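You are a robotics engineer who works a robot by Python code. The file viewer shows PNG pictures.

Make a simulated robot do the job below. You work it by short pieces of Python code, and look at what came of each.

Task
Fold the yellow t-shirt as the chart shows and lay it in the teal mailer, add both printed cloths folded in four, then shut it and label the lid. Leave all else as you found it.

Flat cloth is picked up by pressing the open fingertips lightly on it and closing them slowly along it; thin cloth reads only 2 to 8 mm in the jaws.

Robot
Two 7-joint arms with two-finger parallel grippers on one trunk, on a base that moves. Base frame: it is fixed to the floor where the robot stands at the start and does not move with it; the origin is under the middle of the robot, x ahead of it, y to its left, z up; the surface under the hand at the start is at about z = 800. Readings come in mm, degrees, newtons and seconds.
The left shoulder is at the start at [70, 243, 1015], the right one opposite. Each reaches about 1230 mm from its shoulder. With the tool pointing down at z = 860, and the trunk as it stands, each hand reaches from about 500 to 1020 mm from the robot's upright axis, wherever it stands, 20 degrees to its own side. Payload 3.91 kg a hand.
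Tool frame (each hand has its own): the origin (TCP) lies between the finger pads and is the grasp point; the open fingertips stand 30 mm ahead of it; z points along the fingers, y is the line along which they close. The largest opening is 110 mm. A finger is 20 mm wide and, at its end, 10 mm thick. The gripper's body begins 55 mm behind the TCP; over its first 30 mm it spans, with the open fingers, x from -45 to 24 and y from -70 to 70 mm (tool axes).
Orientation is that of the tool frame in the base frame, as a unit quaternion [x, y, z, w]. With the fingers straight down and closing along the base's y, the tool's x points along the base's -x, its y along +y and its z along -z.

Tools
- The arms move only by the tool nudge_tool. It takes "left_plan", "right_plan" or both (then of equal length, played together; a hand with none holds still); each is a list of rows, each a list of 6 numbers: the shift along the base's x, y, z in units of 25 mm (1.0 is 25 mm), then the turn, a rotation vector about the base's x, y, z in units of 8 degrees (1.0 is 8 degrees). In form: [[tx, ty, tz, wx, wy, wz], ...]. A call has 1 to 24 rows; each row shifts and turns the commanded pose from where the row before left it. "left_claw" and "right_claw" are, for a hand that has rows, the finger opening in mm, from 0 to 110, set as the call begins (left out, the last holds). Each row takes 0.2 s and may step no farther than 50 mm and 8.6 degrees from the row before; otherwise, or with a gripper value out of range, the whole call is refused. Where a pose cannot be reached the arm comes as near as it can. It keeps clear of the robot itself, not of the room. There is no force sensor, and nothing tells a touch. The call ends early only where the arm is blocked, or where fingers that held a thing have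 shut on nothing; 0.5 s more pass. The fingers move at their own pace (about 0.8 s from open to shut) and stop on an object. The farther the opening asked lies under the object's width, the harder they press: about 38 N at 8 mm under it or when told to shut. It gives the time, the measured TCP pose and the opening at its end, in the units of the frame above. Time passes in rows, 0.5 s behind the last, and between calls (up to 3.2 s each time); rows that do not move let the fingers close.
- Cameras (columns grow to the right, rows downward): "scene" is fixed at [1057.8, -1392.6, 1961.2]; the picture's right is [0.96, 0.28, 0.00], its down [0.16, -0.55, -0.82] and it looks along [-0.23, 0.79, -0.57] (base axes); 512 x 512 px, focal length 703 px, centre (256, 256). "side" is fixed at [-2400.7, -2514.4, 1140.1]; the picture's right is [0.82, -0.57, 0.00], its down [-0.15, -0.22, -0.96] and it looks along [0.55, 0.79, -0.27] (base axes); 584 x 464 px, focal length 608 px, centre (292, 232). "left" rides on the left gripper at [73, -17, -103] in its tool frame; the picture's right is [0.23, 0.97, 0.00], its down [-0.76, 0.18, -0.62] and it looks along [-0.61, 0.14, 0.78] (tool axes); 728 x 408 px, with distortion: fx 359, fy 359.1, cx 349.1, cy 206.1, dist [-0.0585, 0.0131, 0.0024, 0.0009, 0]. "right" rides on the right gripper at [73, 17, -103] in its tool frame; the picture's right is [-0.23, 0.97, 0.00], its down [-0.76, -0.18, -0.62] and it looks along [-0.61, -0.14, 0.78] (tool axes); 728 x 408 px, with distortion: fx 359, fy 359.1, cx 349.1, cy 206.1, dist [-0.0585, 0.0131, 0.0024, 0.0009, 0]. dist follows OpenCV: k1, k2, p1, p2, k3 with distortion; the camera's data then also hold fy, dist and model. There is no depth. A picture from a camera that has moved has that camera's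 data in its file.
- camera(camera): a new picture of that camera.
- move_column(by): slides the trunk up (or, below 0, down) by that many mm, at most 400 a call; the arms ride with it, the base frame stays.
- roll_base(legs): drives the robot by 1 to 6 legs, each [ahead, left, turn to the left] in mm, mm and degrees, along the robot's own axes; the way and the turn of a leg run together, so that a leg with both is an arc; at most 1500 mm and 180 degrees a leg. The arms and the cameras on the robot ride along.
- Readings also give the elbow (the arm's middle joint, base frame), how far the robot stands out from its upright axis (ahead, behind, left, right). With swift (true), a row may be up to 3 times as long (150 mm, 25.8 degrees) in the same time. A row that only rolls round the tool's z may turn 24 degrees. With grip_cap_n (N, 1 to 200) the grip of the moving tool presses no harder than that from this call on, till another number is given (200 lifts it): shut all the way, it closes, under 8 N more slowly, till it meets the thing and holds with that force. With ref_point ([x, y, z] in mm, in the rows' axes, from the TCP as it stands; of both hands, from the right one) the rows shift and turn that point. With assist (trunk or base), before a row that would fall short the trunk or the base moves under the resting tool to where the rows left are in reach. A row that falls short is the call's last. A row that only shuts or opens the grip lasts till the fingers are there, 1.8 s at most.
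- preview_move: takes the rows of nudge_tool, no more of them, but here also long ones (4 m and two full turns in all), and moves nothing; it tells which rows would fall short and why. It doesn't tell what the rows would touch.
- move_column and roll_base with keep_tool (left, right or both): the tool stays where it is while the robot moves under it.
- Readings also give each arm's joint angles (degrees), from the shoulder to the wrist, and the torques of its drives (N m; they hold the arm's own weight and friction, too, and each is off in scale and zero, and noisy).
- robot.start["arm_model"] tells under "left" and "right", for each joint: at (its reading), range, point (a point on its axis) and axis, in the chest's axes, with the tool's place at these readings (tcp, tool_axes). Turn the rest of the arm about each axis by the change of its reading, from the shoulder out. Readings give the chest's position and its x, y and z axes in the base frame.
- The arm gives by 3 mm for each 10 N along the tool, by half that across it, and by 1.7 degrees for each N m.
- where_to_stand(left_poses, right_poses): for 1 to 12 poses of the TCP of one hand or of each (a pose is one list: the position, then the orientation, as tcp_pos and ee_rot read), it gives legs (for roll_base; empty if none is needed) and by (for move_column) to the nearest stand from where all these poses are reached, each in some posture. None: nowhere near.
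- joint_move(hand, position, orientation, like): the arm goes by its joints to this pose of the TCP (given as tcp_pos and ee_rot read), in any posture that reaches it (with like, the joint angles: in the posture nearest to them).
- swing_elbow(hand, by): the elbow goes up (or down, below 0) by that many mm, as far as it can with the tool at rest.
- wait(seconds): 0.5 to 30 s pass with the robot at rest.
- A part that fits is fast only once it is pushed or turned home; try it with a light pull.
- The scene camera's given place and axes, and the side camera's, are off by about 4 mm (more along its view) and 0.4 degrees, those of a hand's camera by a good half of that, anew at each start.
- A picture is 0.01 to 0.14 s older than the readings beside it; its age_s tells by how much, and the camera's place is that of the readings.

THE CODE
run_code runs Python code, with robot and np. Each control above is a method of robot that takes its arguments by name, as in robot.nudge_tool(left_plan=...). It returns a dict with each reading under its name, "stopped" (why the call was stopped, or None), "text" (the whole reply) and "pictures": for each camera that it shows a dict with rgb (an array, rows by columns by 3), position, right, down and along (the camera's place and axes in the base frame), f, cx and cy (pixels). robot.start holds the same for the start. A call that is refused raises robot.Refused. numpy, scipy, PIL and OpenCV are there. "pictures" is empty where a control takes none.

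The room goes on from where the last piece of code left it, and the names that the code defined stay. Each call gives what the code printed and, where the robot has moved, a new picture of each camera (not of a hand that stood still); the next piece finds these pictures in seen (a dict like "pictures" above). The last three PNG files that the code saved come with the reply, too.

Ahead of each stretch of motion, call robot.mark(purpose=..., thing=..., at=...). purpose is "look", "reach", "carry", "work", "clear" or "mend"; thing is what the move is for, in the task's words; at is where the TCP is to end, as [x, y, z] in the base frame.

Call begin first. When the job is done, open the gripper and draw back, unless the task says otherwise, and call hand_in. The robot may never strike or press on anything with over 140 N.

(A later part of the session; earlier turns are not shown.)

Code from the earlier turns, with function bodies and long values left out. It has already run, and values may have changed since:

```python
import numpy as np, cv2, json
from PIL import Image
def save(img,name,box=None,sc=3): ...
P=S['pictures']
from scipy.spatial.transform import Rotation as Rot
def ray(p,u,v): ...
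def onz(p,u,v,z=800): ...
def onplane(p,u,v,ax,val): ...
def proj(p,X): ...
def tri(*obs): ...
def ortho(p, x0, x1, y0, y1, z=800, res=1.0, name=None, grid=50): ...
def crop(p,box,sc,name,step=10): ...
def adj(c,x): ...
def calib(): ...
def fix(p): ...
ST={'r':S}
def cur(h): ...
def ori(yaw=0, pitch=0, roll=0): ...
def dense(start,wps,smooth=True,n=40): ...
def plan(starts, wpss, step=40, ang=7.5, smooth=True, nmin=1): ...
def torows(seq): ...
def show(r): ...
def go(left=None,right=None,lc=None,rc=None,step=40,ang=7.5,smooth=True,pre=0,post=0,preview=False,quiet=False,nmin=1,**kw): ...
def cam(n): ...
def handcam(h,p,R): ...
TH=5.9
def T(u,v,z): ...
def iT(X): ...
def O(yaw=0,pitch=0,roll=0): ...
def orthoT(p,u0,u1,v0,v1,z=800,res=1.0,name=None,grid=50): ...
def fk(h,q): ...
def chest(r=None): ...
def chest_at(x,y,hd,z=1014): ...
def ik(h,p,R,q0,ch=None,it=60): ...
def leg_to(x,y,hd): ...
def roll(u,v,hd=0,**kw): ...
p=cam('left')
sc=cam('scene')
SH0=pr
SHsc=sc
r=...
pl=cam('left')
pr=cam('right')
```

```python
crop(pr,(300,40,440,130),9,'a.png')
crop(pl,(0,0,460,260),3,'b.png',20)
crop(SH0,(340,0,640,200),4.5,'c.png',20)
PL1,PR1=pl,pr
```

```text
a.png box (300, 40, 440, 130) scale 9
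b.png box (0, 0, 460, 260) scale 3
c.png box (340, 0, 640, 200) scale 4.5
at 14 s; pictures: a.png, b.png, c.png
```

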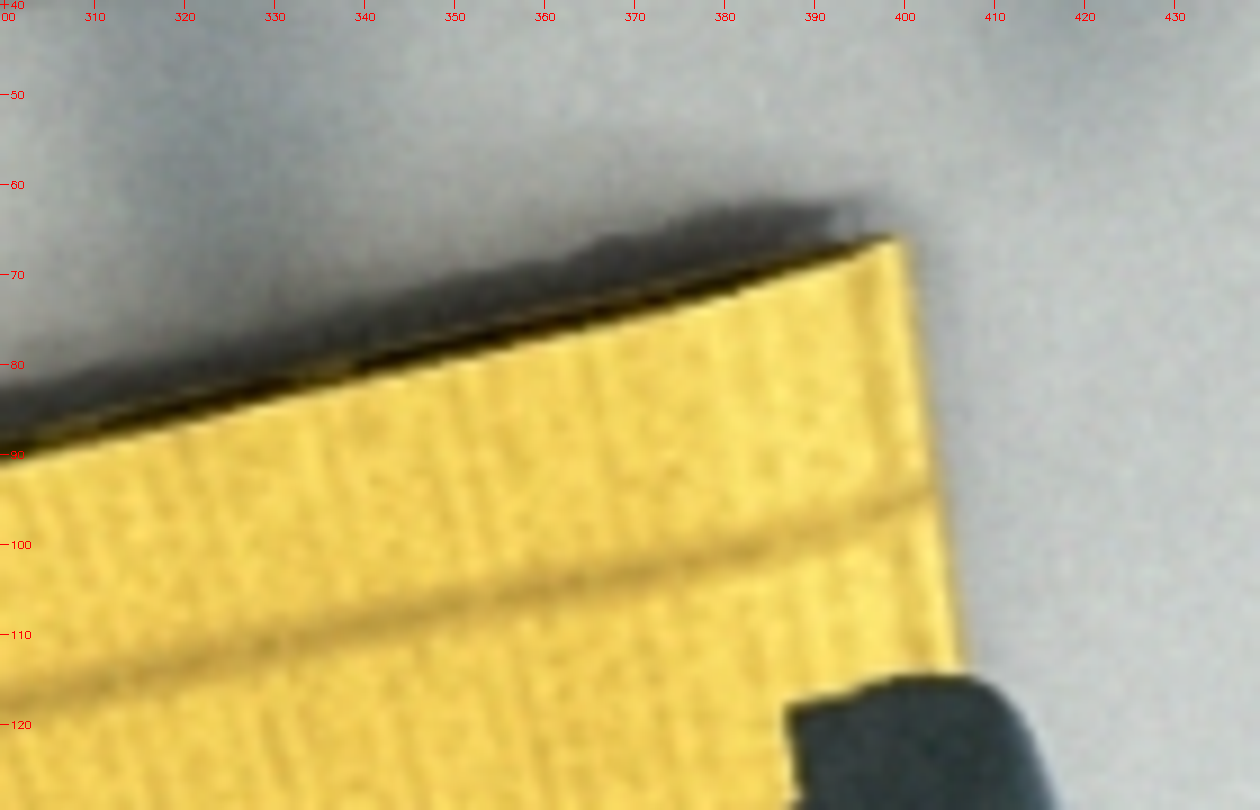

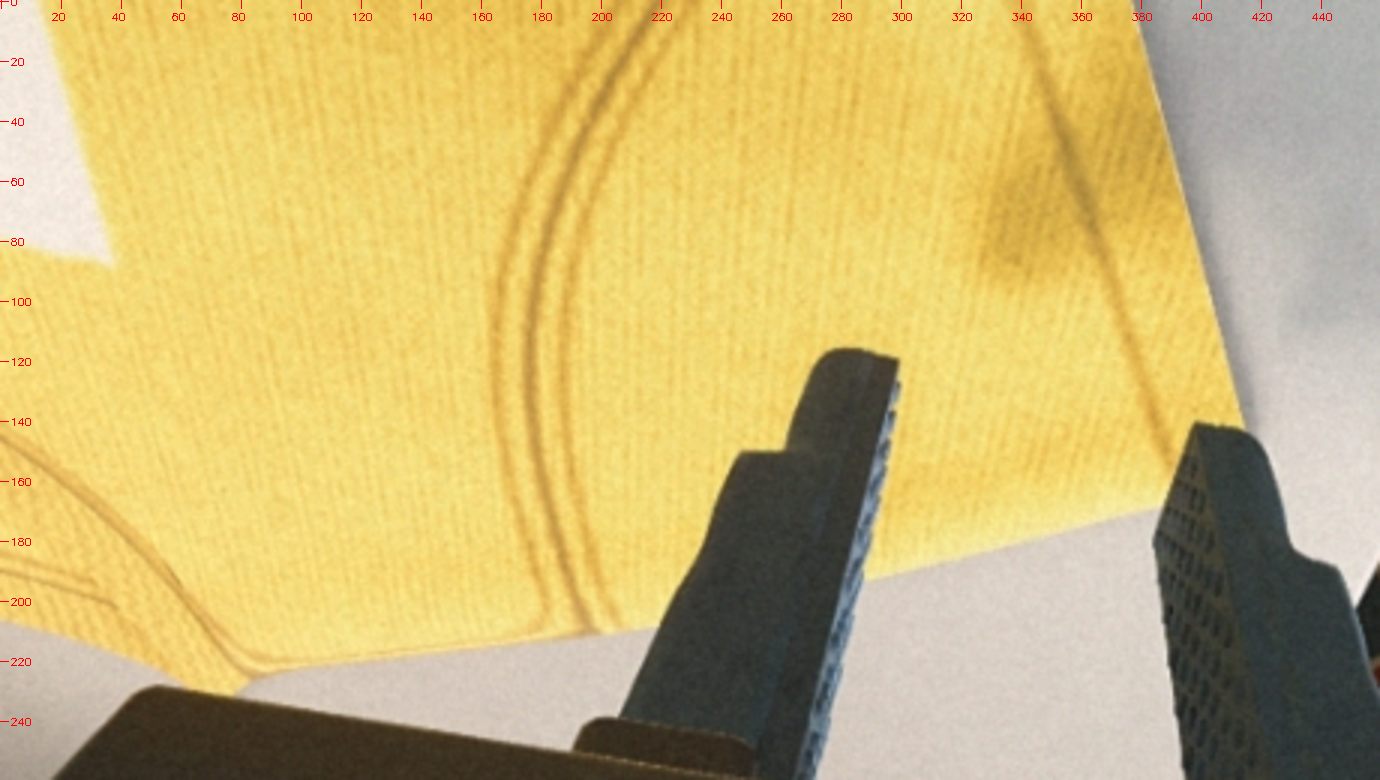

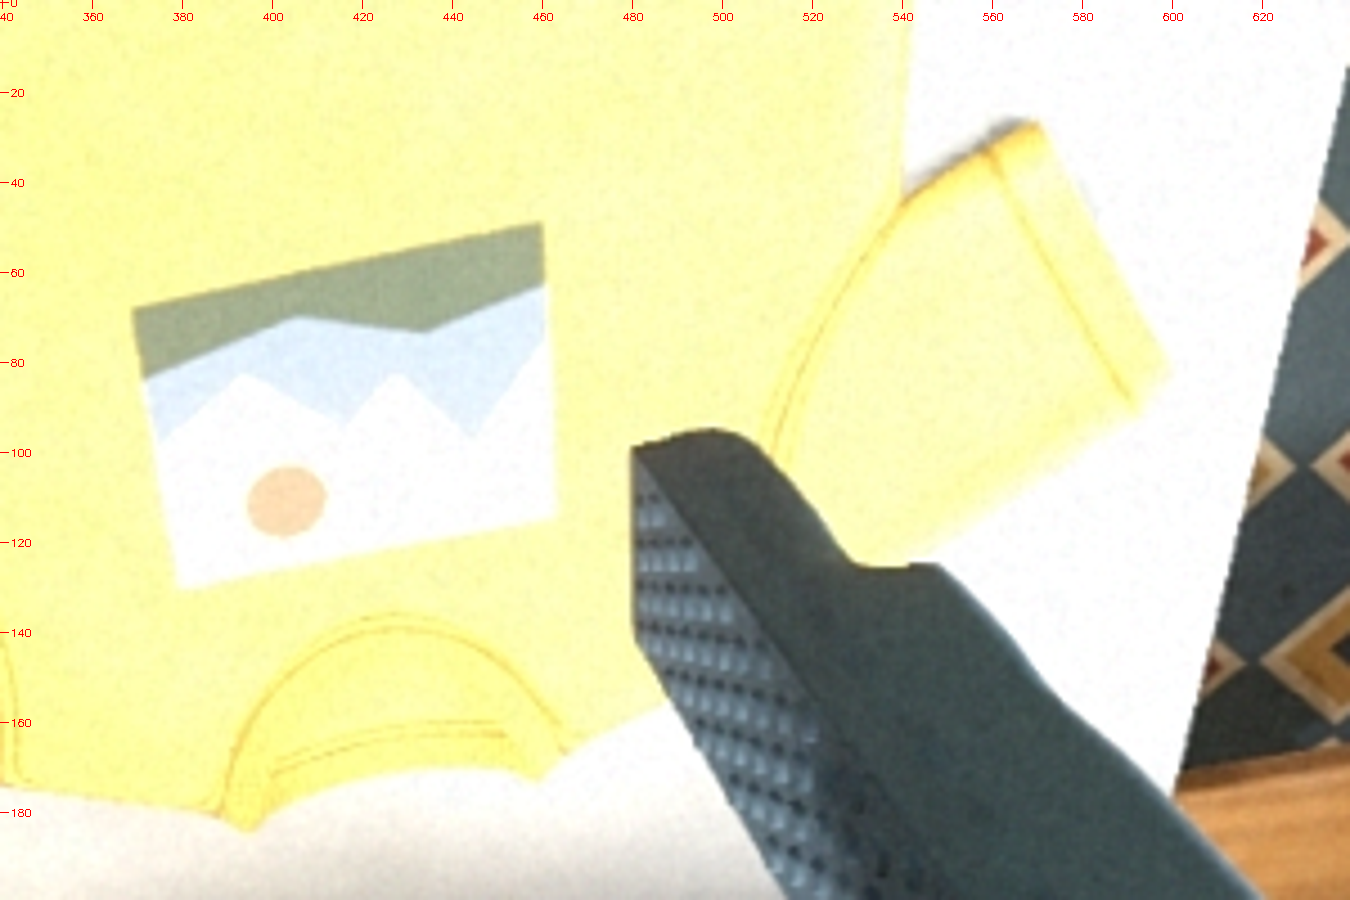

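```python
def trT(*o):
    X,e=tri(*o);return iT(X),e
print(trT((PL1,37.5,88),(SH0,463.5,114),(P['left'],609,248)))
print(trT((PL1,37.5,88),(P['left'],609,248)))
print(trT((PL1,37.5,88),(SH0,463.5,114)))
print(trT((P['left'],664,173),(SH0,460,48.5)),trT((P['left'],537,155),(SH0,369,68)))
print(trT((P['left'],298,213),(SH0,257,151)),trT((P['left'],372,134),(SH0,270,90)))
print(trT((PR1,400,66),(SHsc,253.3,194)))
for z in(798,802,806,810):
    print(z,iT(onz(PR1,660,25,z)),iT(onz(PL1,540,25,z)),iT(onz(SH0,635,30,z)),iT(onz(PR1,200,50,z)))
```

```text
(array([883.7, 420.3, 808.4]), [2.2, 2.3, 0.8])
(array([884.6, 421.3, 808.9]), [1.0, 1.0])
(array([884.5, 419.6, 806.7]), [2.1, 2.1])
(array([788.6, 417.3, 808.8]), [1.1, 1.1]) (array([789.3, 296.8, 805.6]), [0.7, 0.7])
(array([878.6, 100.2, 804.2]), [1.9, 1.9]) (array([789.3, 155.3, 804.2]), [0.7, 0.7])
(array([545. , 525.7, 798.6]), [1.8, 1.8])
798 [553.5 651.4 798. ] [806.3 653.1 798. ] [811.6 648.3 798. ] [516.5 432.5 798. ]
802 [552.  648.4 802. ] [806. 651. 802.] [810.2 645.6 802. ] [515.9 434.3 802. ]
806 [550.5 645.3 806. ] [805.6 648.9 806. ] [808.8 642.8 806. ] [515.2 436.1 806. ]
810 [549.1 642.3 810. ] [805.3 646.8 810. ] [807.4 640.1 810. ] [514.6 437.9 810. ]
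at 14 s; pictures: none, as the robot has not moved
```

```python
def tq(r=None):
    r=r or ST['r'];return {h:np.array(r[h+'_joint torques']) for h in('left','right')}
def where():
    for h in('left','right'):
        p,R=cur(h);print(h,'T',iT(p),'zax',np.round(iT(R.as_matrix()[:,2]),3).tolist(),'w',ST['r'][h+'_grip_width'],'tq',ST['r'][h+'_joint torques'])
where()
r=go(left=[(T(868,579,842),O()),(T(868,579,831),O())],right=[(T(561,502,842),O()),(T(561,502,831),O())],step=[20,6])
where()
```

```text
left T [866.  576.3 875.8] zax [0.004, -0.004, -1.0] w 37.8 tq [63.85, -0.33, 27.11, 0.3, -0.13, 0.1, -0.18]
right T [559.6 497.6 877.7] zax [0.004, 0.002, -1.0] w 35.8 tq [41.11, 2.63, 15.85, 4.11, -0.18, -0.2, 0.0]
4 rows
left [803.6, 664.6, 832.6] [-0.051, 0.999, 0.004, 0.001] w 37.8 J [79.9, 24.6, -92.8, 84.6, 80.7, -82.2, 60.2] elb [476.0, 1043.0, 1105.0]
right [506.4, 557.3, 832.5] [-0.052, 0.999, -0.001, -0.002] w 35.8 J [86.6, 36.4, -107.7, 127.2, 75.3, -76.4, 93.6] elb [541.0, 75.0, 1157.0]
t 15.4 stopped None base [-39.9, 547.8, 6.1] chest [-28.8, 548.1, 1194.6]
left T [867.7 578.5 832.6] zax [0.002, 0.008, -1.0] w 37.8 tq [59.65, 1.0, 24.42, 1.24, -0.06, 0.14, -0.16]
right T [561.  502.3 832.5] zax [-0.004, -0.002, -1.0] w 35.8 tq [39.4, 1.71, 14.67, 4.68, -0.12, -0.04, -0.03]
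at 15 s; pictures: scene, right, left, side
```

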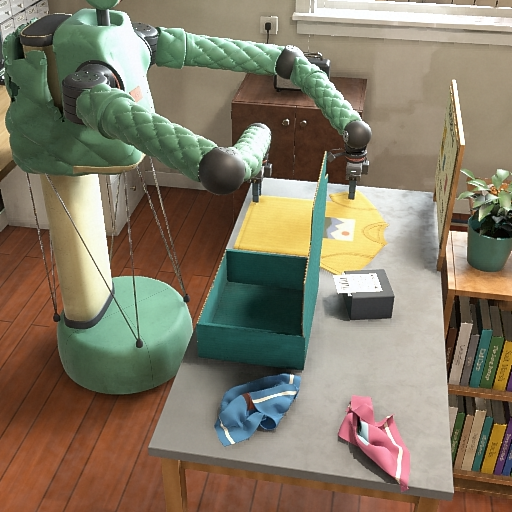

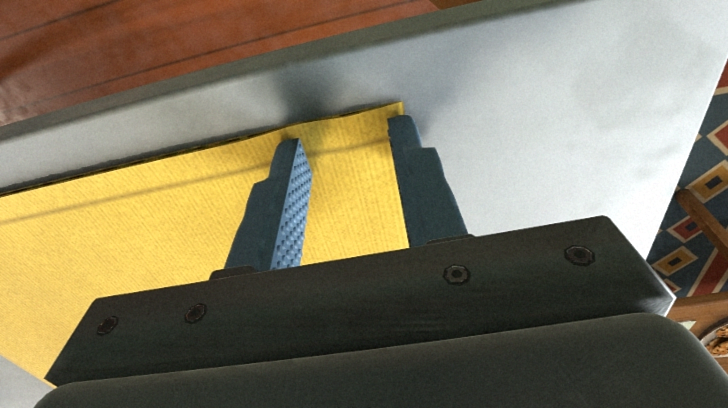

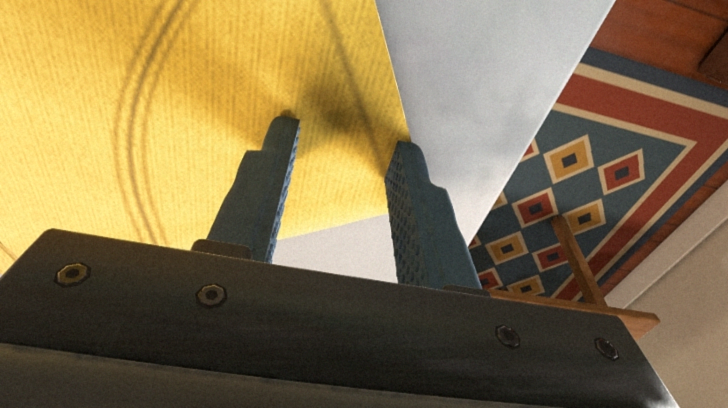

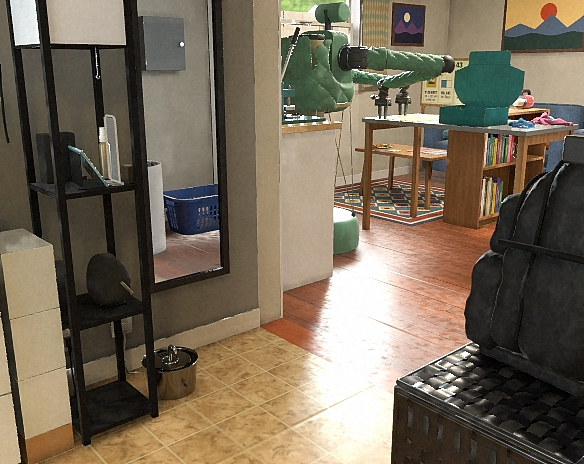

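```python
robot.mark(purpose='work',thing='yellow t-shirt',at=T(868,579,832).tolist())
Z=[0.]*6
r=robot.nudge_tool(left_plan=[[0,0,-0.02,0,0,0]]+[Z]*5,right_plan=[[0,0,-0.03,0,0,0]]+[Z]*5,left_claw=0,right_claw=0,grip_cap_n=30);ST['r']=r
print(r['stopped']);where()
```

```text
None
left T [867.4 578.3 832.5] zax [0.0, 0.008, -1.0] w 2.8 tq [58.08, 0.17, 22.18, 0.66, 0.01, 0.07, -0.27]
right T [561.1 502.  832.5] zax [-0.006, -0.002, -1.0] w 4.0 tq [38.71, 3.14, 12.79, 3.99, -0.38, -0.25, 0.04]
at 18 s; pictures: scene, right, left, side
```

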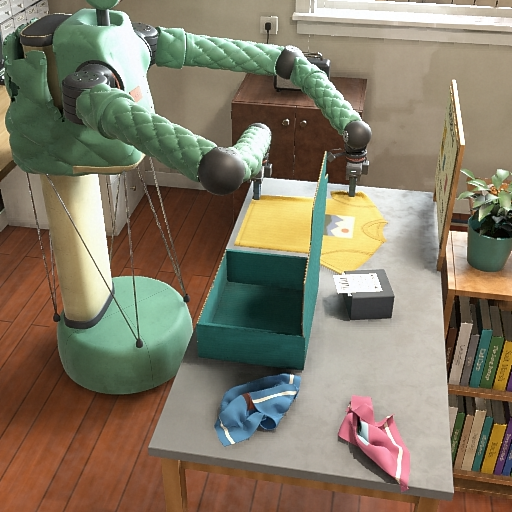

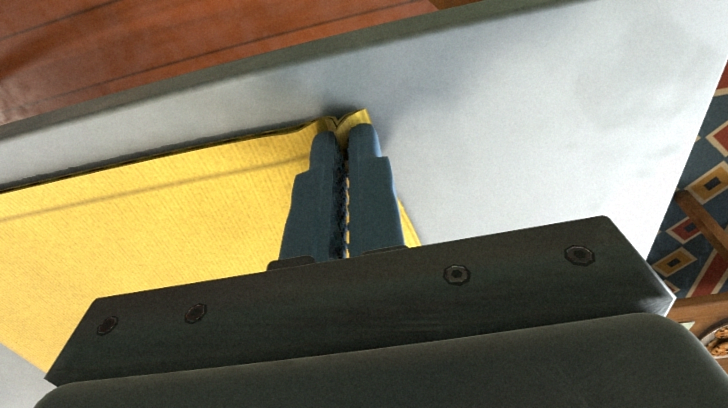

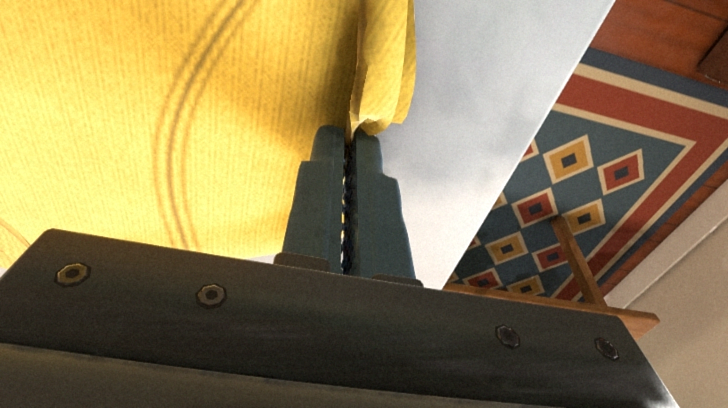

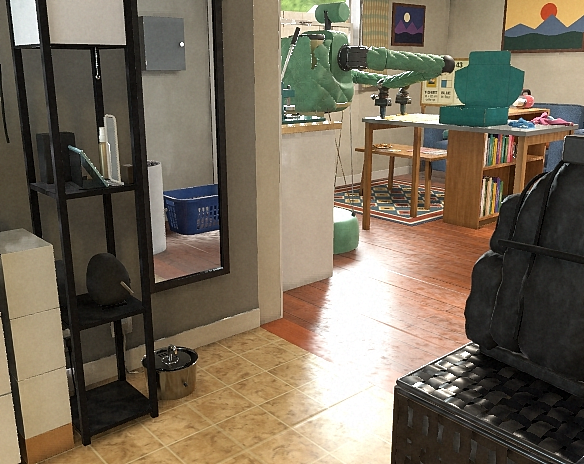

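```python
robot.mark(purpose='work',thing='yellow t-shirt',at=T(875,685,1320).tolist())
r=go(left=[(T(868,580,950),O()),(T(875,685,1320),O())],right=[(T(562,535,890),O()),(T(571,685,1243),O())],step=[25,35],grip_cap_n=200)
where()
sc=cam('scene');crop(sc,(200,0,440,300),4,'a.png',20)
crop(cam('side'),(340,0,520,150),6,'b.png',20)
```

```text
16 rows
left [797.6, 772.2, 1319.2] [-0.051, 0.999, 0.0, -0.001] w 2.8 J [111.3, 30.2, -87.8, 79.8, 105.9, -105.5, 51.5] elb [424.0, 1086.0, 1374.0]
right [495.2, 740.2, 1240.5] [-0.049, 0.999, 0.0, 0.001] w 4.0 J [110.6, 17.3, -83.1, 111.8, 112.4, -94.4, 97.4] elb [559.0, 245.0, 1385.0]
t 22.2 stopped None base [-39.9, 547.9, 6.1] chest [-28.5, 550.5, 1194.6]
left T [ 872.8  686.1 1319.2] zax [-0.002, 0.0, -1.0] w 2.8 tq [60.33, -2.73, 24.77, -4.4, -0.2, 0.22, -0.25]
right T [ 568.7  685.4 1240.5] zax [0.002, -0.0, -1.0] w 4.0 tq [43.97, 3.8, 17.26, -4.3, -0.28, -0.05, -0.04]
a.png box (200, 0, 440, 300) scale 4
b.png box (340, 0, 520, 150) scale 6
at 23 s; pictures: scene, right, left, side, a.png, b.png
```

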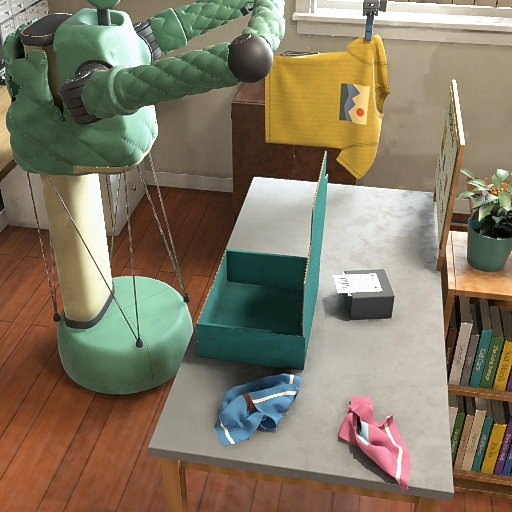

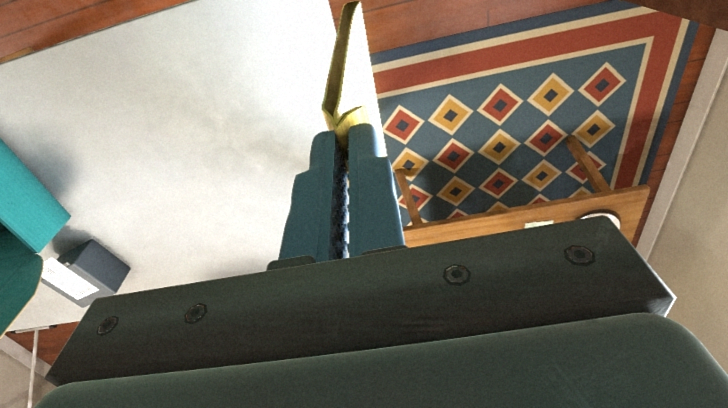

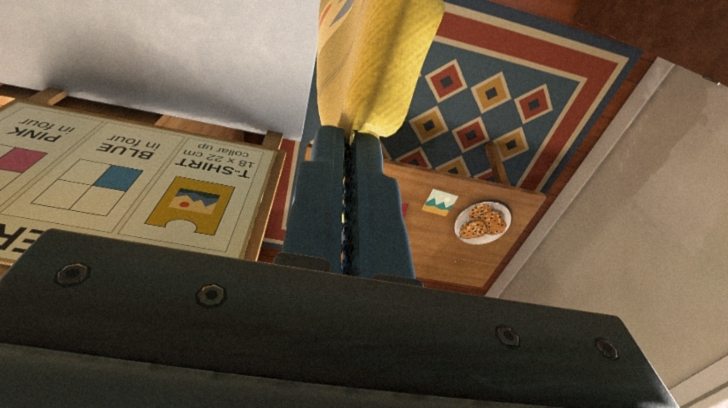

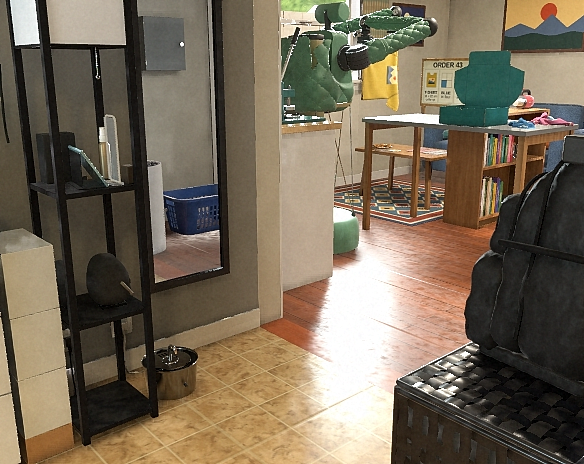

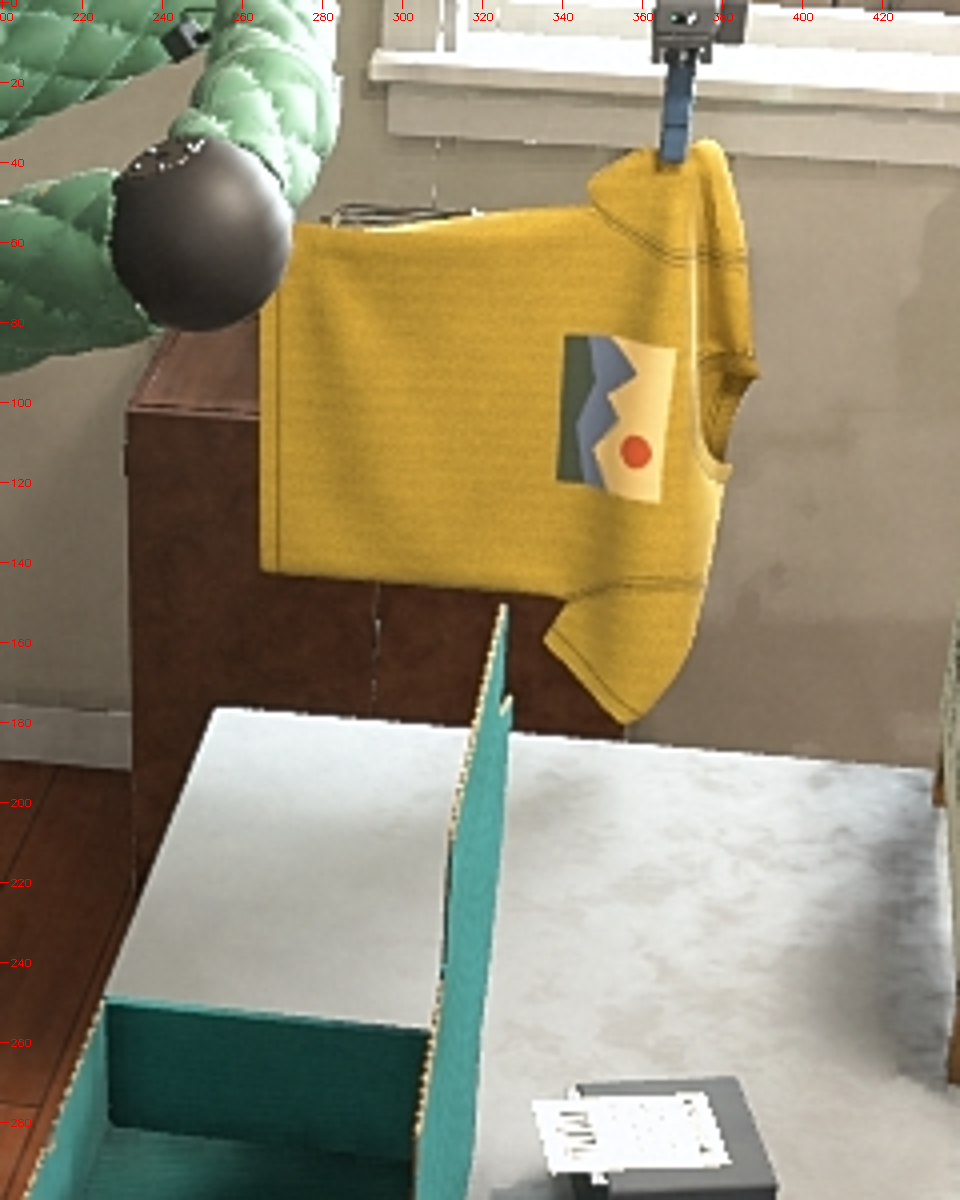

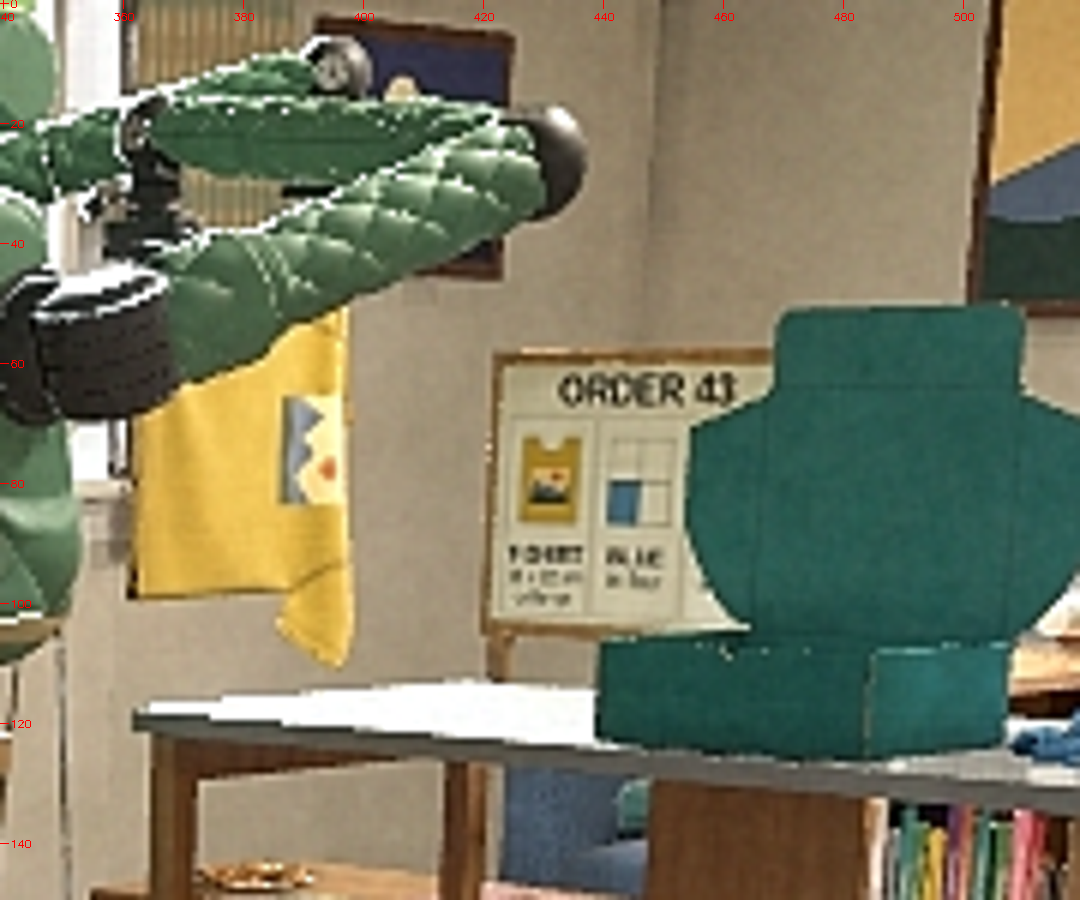

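```python
robot.mark(purpose='work',thing='yellow t-shirt',at=T(875,240,950).tolist())
L=[(875,675,1100),(875,520,1030),(875,350,985),(875,240,950)]
R=[(571,675,1023),(571,561,965),(571,399,926),(571,292,893)]
r=go(left=[(T(*a),O()) for a in L],right=[(T(*a),O()) for a in R],step=[40,28,28,24])
where()
sc=cam('scene');orthoT(sc,480,1180,0,700,805,0.7,'a.png')
crop(sc,(220,120,440,300),5,'b.png',20)
```

```text
25 rows
left [847.1, 326.2, 949.2] [-0.054, 0.999, -0.003, -0.001] w 2.8 J [89.9, -9.2, -96.0, 55.4, 93.2, -84.2, 64.2] elb [540.0, 734.0, 1191.0]
right [539.5, 347.5, 893.0] [-0.053, 0.999, 0.0, 0.0] w 4.0 J [93.3, 62.7, -108.0, 132.9, 80.1, -78.0, 71.4] elb [386.0, -116.0, 1200.0]
t 29.7 stopped None base [-39.9, 547.8, 6.1] chest [-28.4, 542.6, 1195.0]
left T [876.1 237.4 949.2] zax [-0.002, -0.006, -1.0] w 2.8 tq [64.84, 0.95, 21.22, -2.11, -0.13, 0.19, -0.2]
right T [572.4 290.2 893. ] zax [0.0, 0.0, -1.0] w 4.0 tq [31.58, -0.59, 15.65, 3.8, -0.15, -0.15, 0.05]
b.png box (220, 120, 440, 300) scale 5
at 30 s; pictures: scene, right, left, side, a.png, b.png
```

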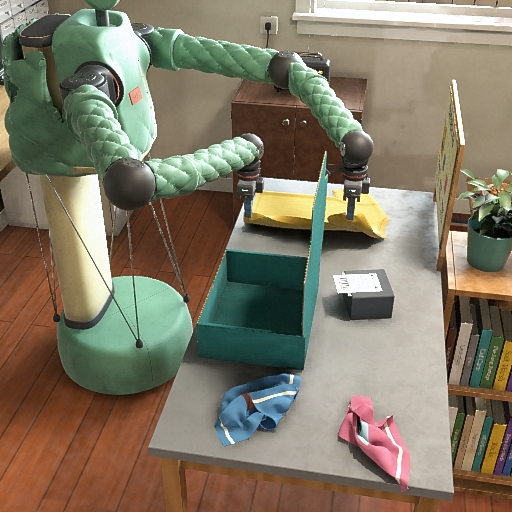

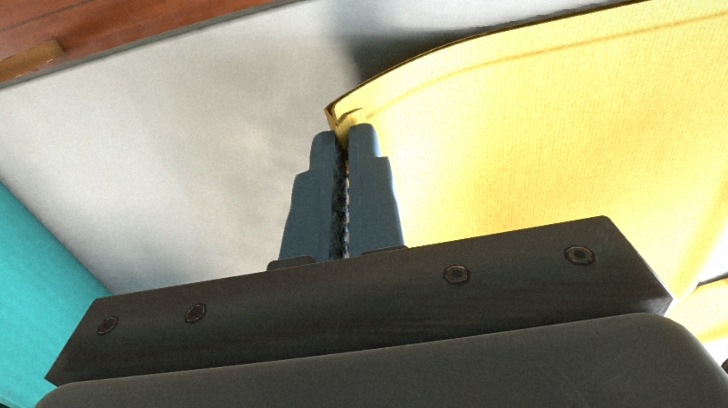

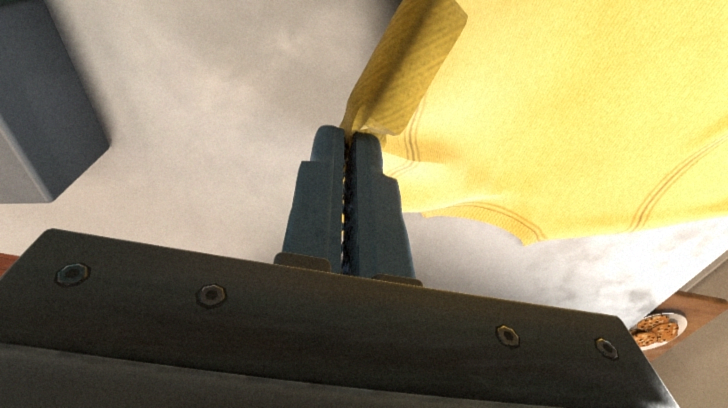

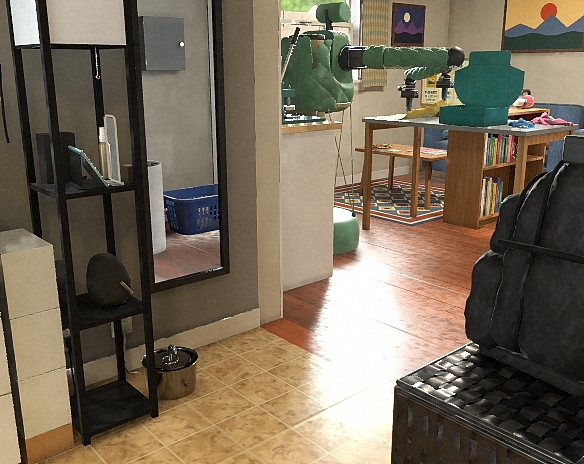

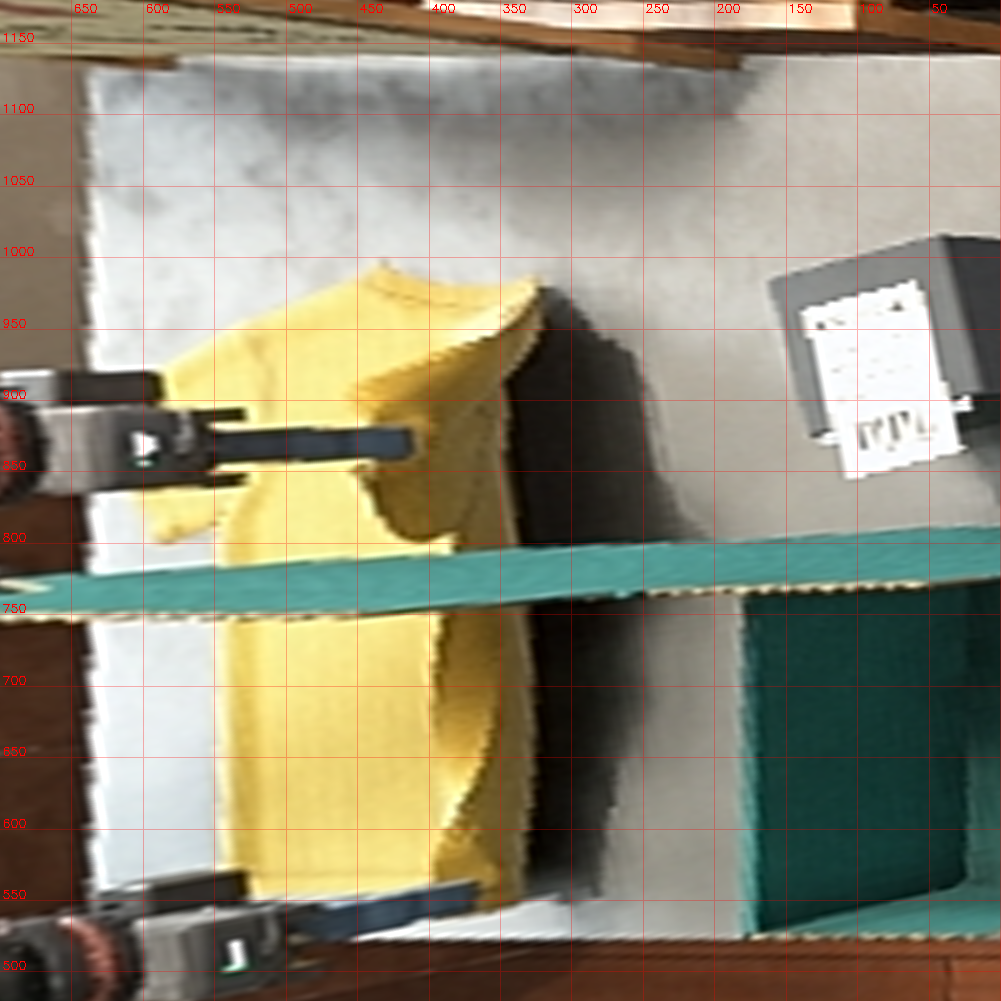

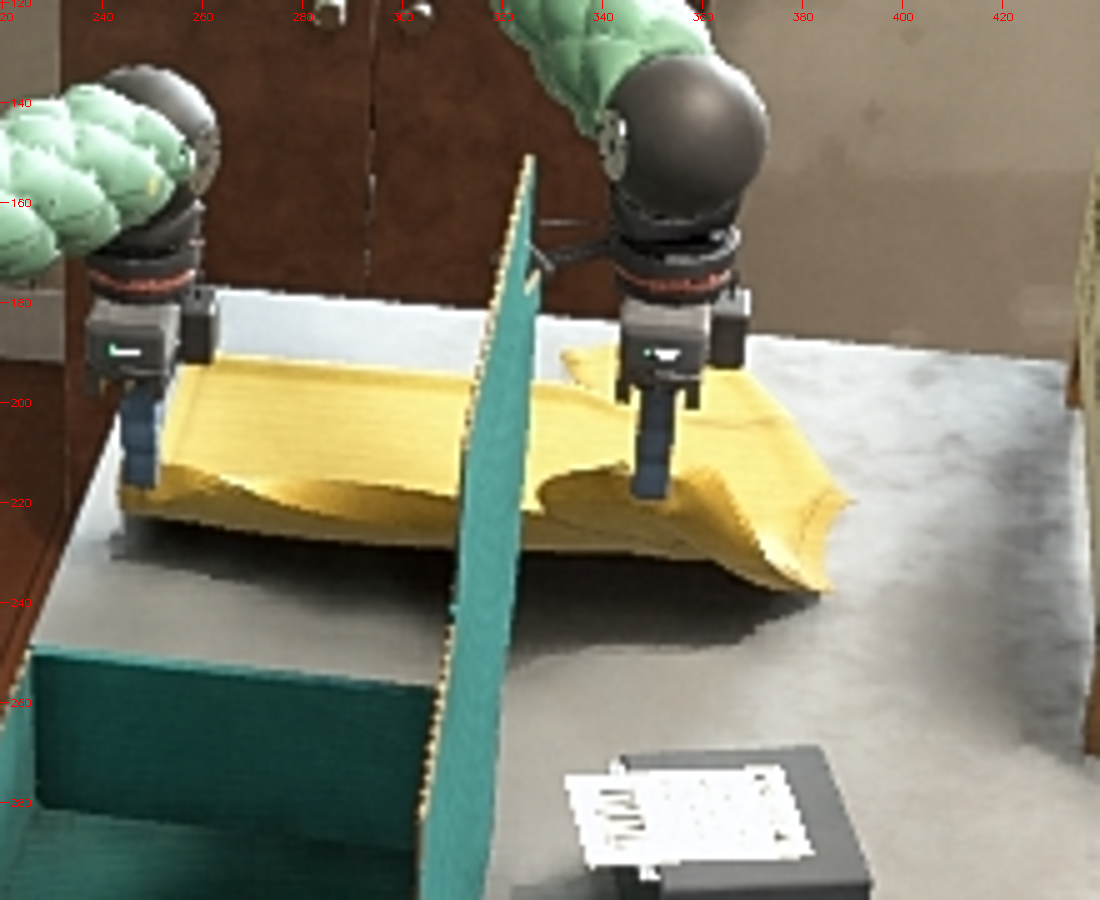

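```python
pl=cam('left');pr=cam('right')
a=orthoT(pl,760,1060,200,680,806,0.6,None,20);b=orthoT(pr,500,800,200,680,806,0.6,None,20)
Image.fromarray(np.vstack([a,b])).save('a.png')
def tip(u,v,z,R): return (T(u,v,z)-30*R.as_matrix()[:,2],R)
Lw=[tip(875,295,908,O(0,0,-12)),tip(875,365,878,O(0,0,-25)),tip(875,400,830,O(0,0,-35))]
Rw=[tip(571,295,850,O(0,0,-10)),tip(571,315,838,O(0,0,-22)),tip(571,328,824,O(0,0,-30))]
go(left=Lw,right=Rw,step=25,ang=5,preview=True);
```

```text
9 rows; every row is in reach
at 30 s; pictures: scene, side, a.png
```

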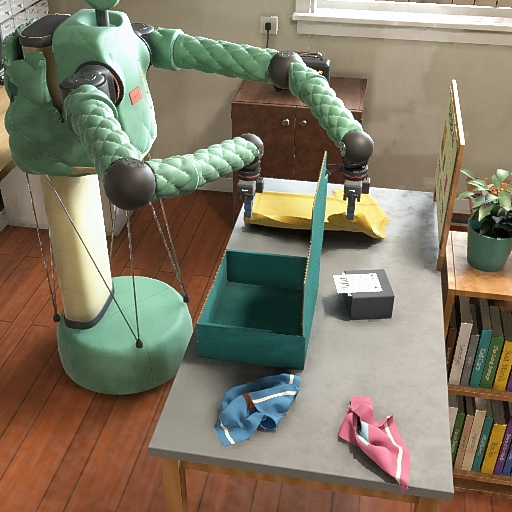

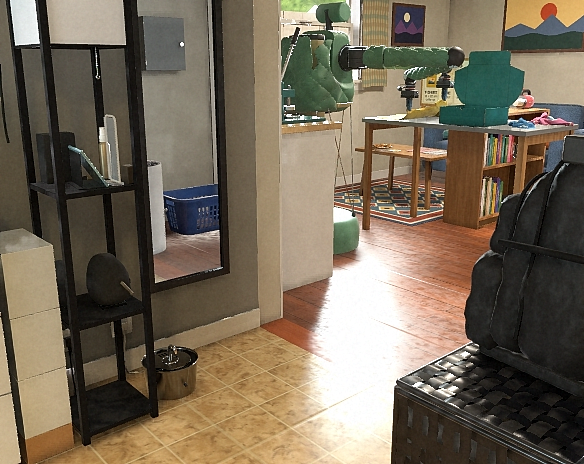

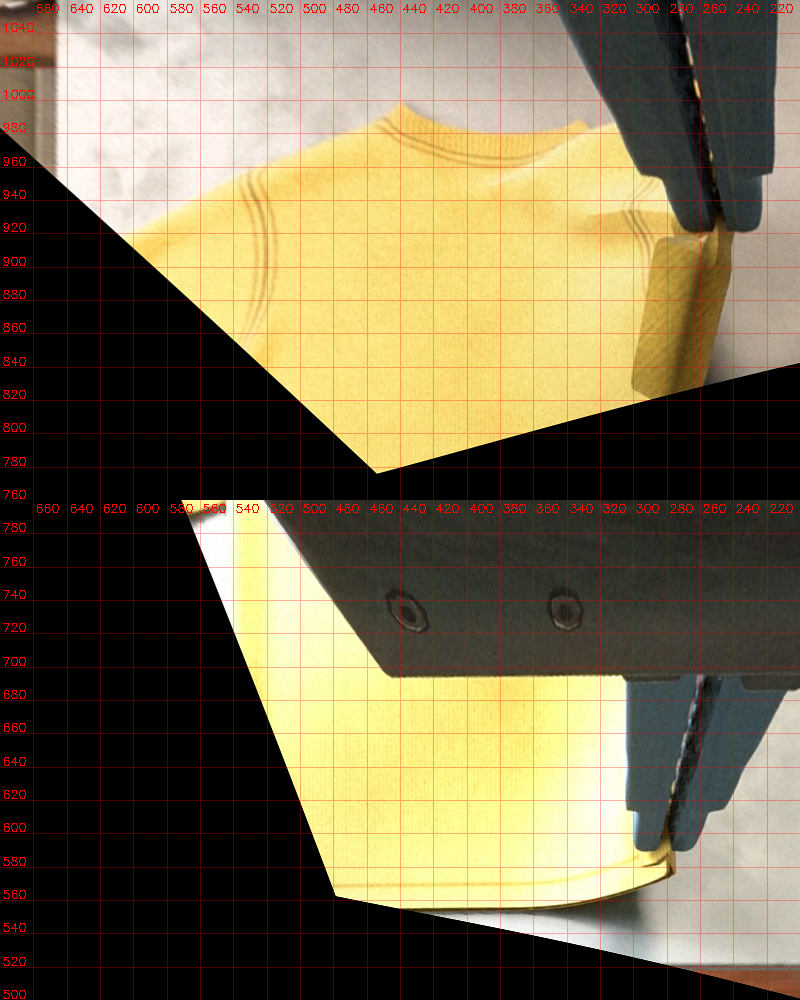

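```python
Lw=[tip(875,255,900,O(0,0,-4)),tip(875,305,900,O(0,0,-14)),tip(875,368,872,O(0,0,-26)),tip(875,400,830,O(0,0,-35))]
Rw=[tip(571,282,838,O(0,0,-3)),tip(571,295,838,O(0,0,-12)),tip(571,315,834,O(0,0,-22)),tip(571,328,824,O(0,0,-30))]
robot.mark(purpose='work',thing='yellow t-shirt',at=Lw[-1][0].tolist())
r=go(left=Lw,right=Rw,step=22,ang=5)
def views(u0=500,u1=1060,v0=150,v1=680,z=808,res=0.8,cams=('scene','left','right'),name='a.png',grid=20):
    global V
    V={n:cam(n) for n in cams}
    ims=[orthoT(V[n],u0,u1,v0,v1,z,res,None,grid) for n in cams]
    Image.fromarray(np.hstack(ims)).save(name)
views(grid=50)
crop(V['scene'],(220,120,440,300),5,'b.png',20)
```

```text
10 rows
left [828.4, 508.0, 854.6] [-0.05, 0.952, -0.3, 0.017] w 2.8 J [74.5, 19.6, -85.7, 80.4, 95.2, -56.7, 53.5] elb [485.0, 999.0, 1058.0]
right [532.5, 401.8, 850.0] [-0.05, 0.965, -0.256, 0.014] w 3.8 J [91.9, 42.3, -114.8, 128.5, 74.8, -100.6, 89.1] elb [515.0, 26.0, 1194.0]
t 33.0 stopped None base [-39.9, 547.9, 6.1] chest [-28.0, 547.1, 1194.6]
b.png box (220, 120, 440, 300) scale 5
at 33 s; pictures: scene, right, left, side, a.png, b.png
```

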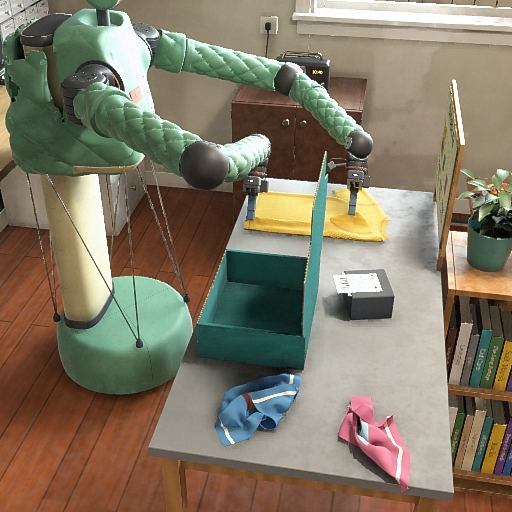

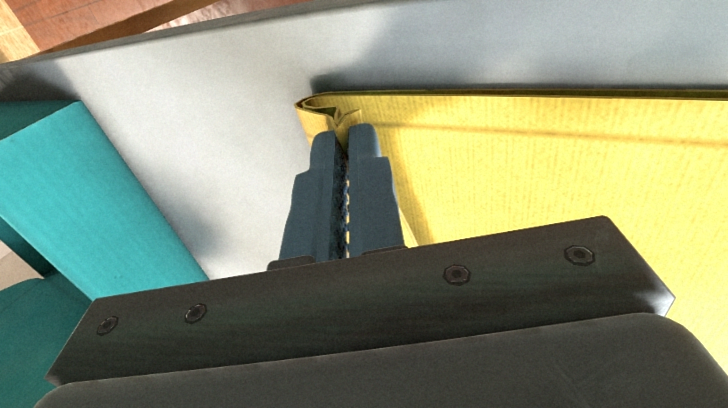

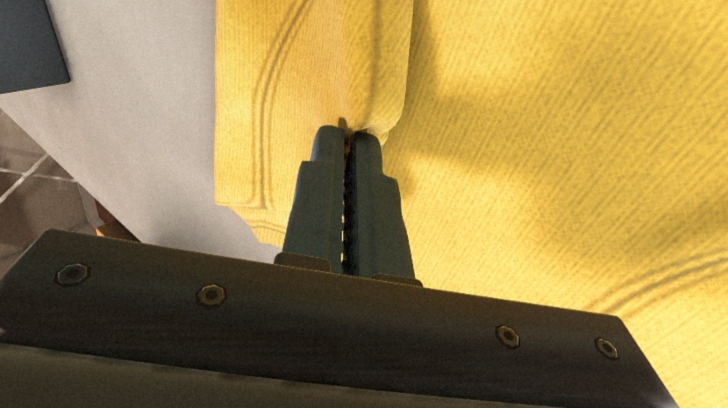

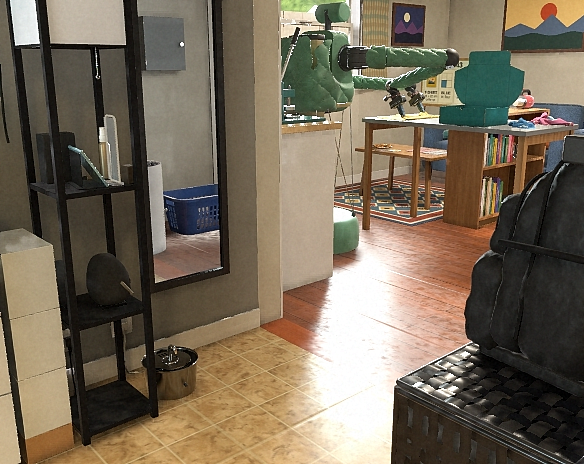

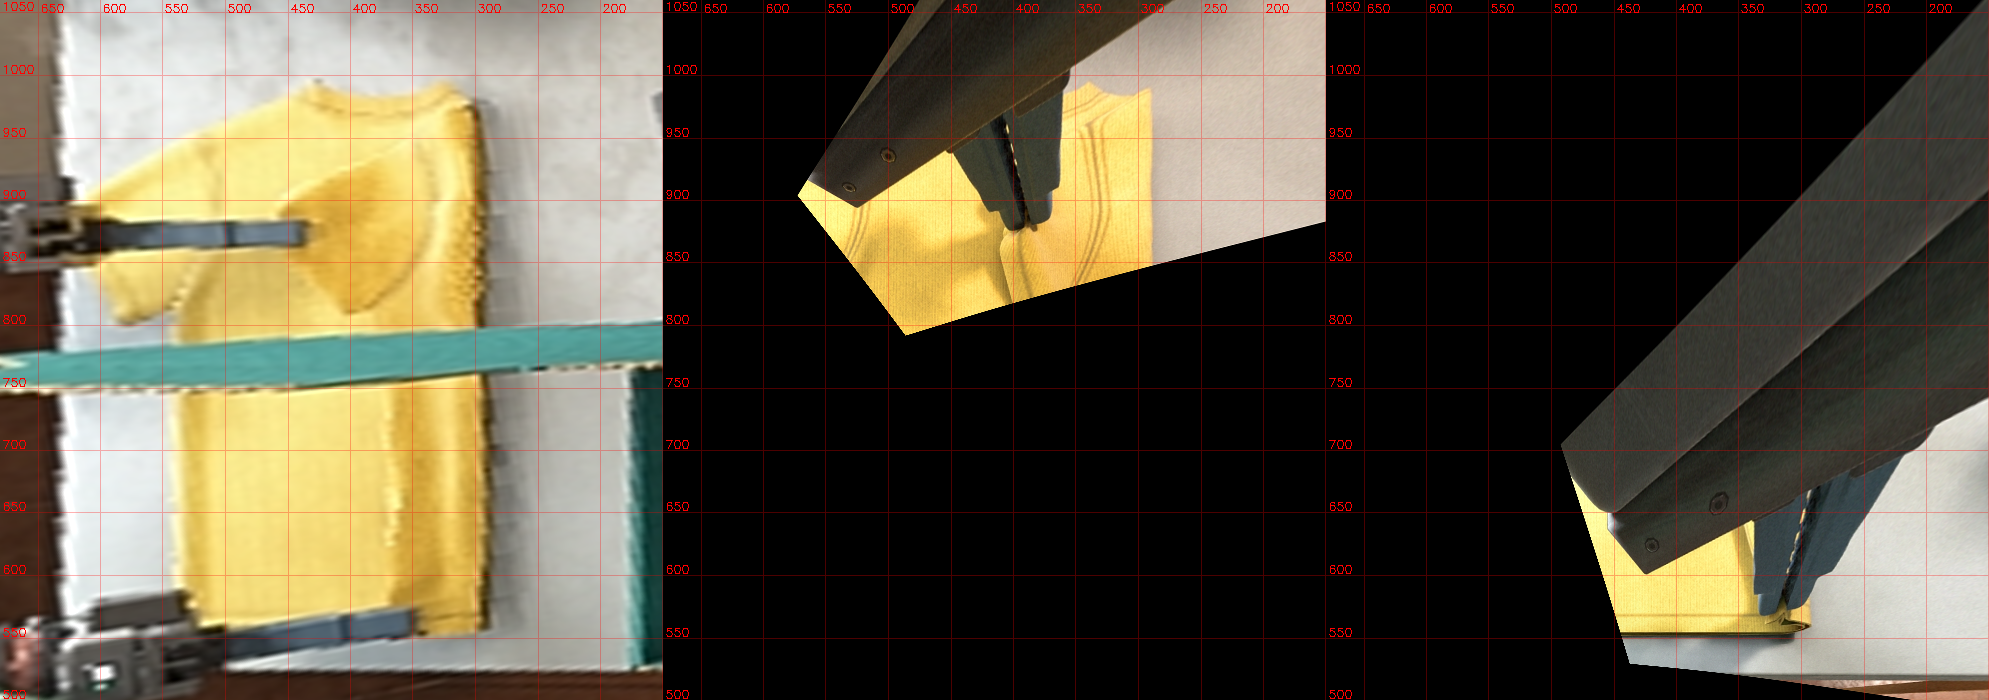

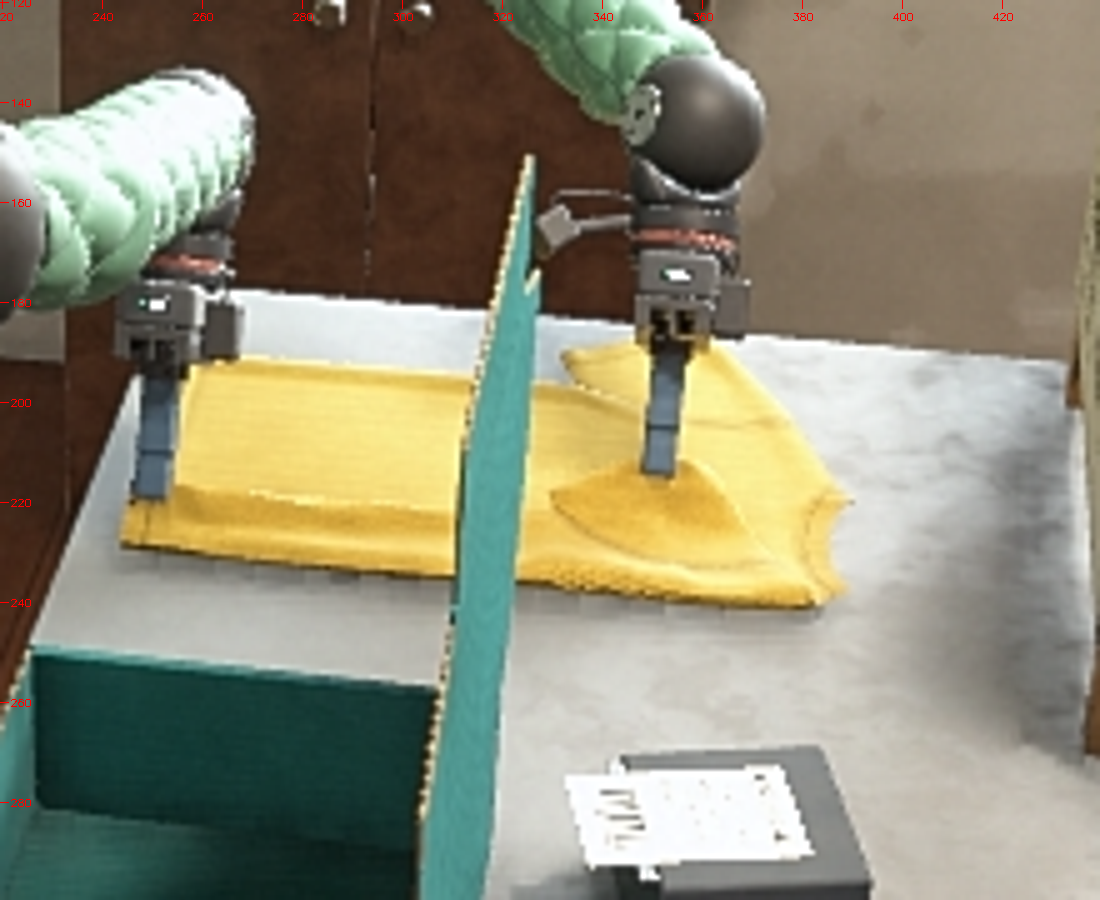

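```python
pL,RL=cur('left');pR,RR=cur('right')
robot.mark(purpose='clear',thing='yellow t-shirt',at=(pL+T(0,25,45)).tolist())
r=go(left=[(pL+T(0,4,6),RL)],right=[(pR+T(0,4,6),RR)],lc=38,rc=36,nmin=3,quiet=True)
robot.mark(purpose='reach',thing='yellow t-shirt',at=T(875,603,832).tolist())
r=go(left=[(pL+T(0,35,50),O(0,0,-28)),(T(873,600,880),O())],right=[(pR+T(0,30,50),O(0,0,-24)),(T(568,520,880),O())],step=[25,35])
views(grid=50)
crop(V['scene'],(220,120,440,300),5,'b.png',20)
a=orthoT(V['left'],780,1020,400,680,806,0.4,None,20);b=orthoT(V['right'],500,740,280,600,806,0.4,None,20)
Image.fromarray(np.hstack([a,b])).save('c.png')
```

```text
7 rows
left [806.8, 687.9, 880.3] [-0.051, 0.999, 0.002, -0.002] w 37.6 J [87.5, 26.5, -98.7, 86.3, 87.9, -80.0, 59.5] elb [474.0, 1060.1, 1167.0]
right [511.4, 576.3, 879.5] [-0.051, 0.999, 0.0, 0.001] w 35.8 J [87.3, 35.4, -102.3, 127.5, 79.1, -80.5, 93.9] elb [546.0, 85.0, 1166.0]
t 37.0 stopped None base [-39.9, 547.9, 6.1] chest [-28.0, 548.8, 1194.2]
b.png box (220, 120, 440, 300) scale 5
at 37 s; pictures: scene, right, left, side, a.png, b.png, c.png
```

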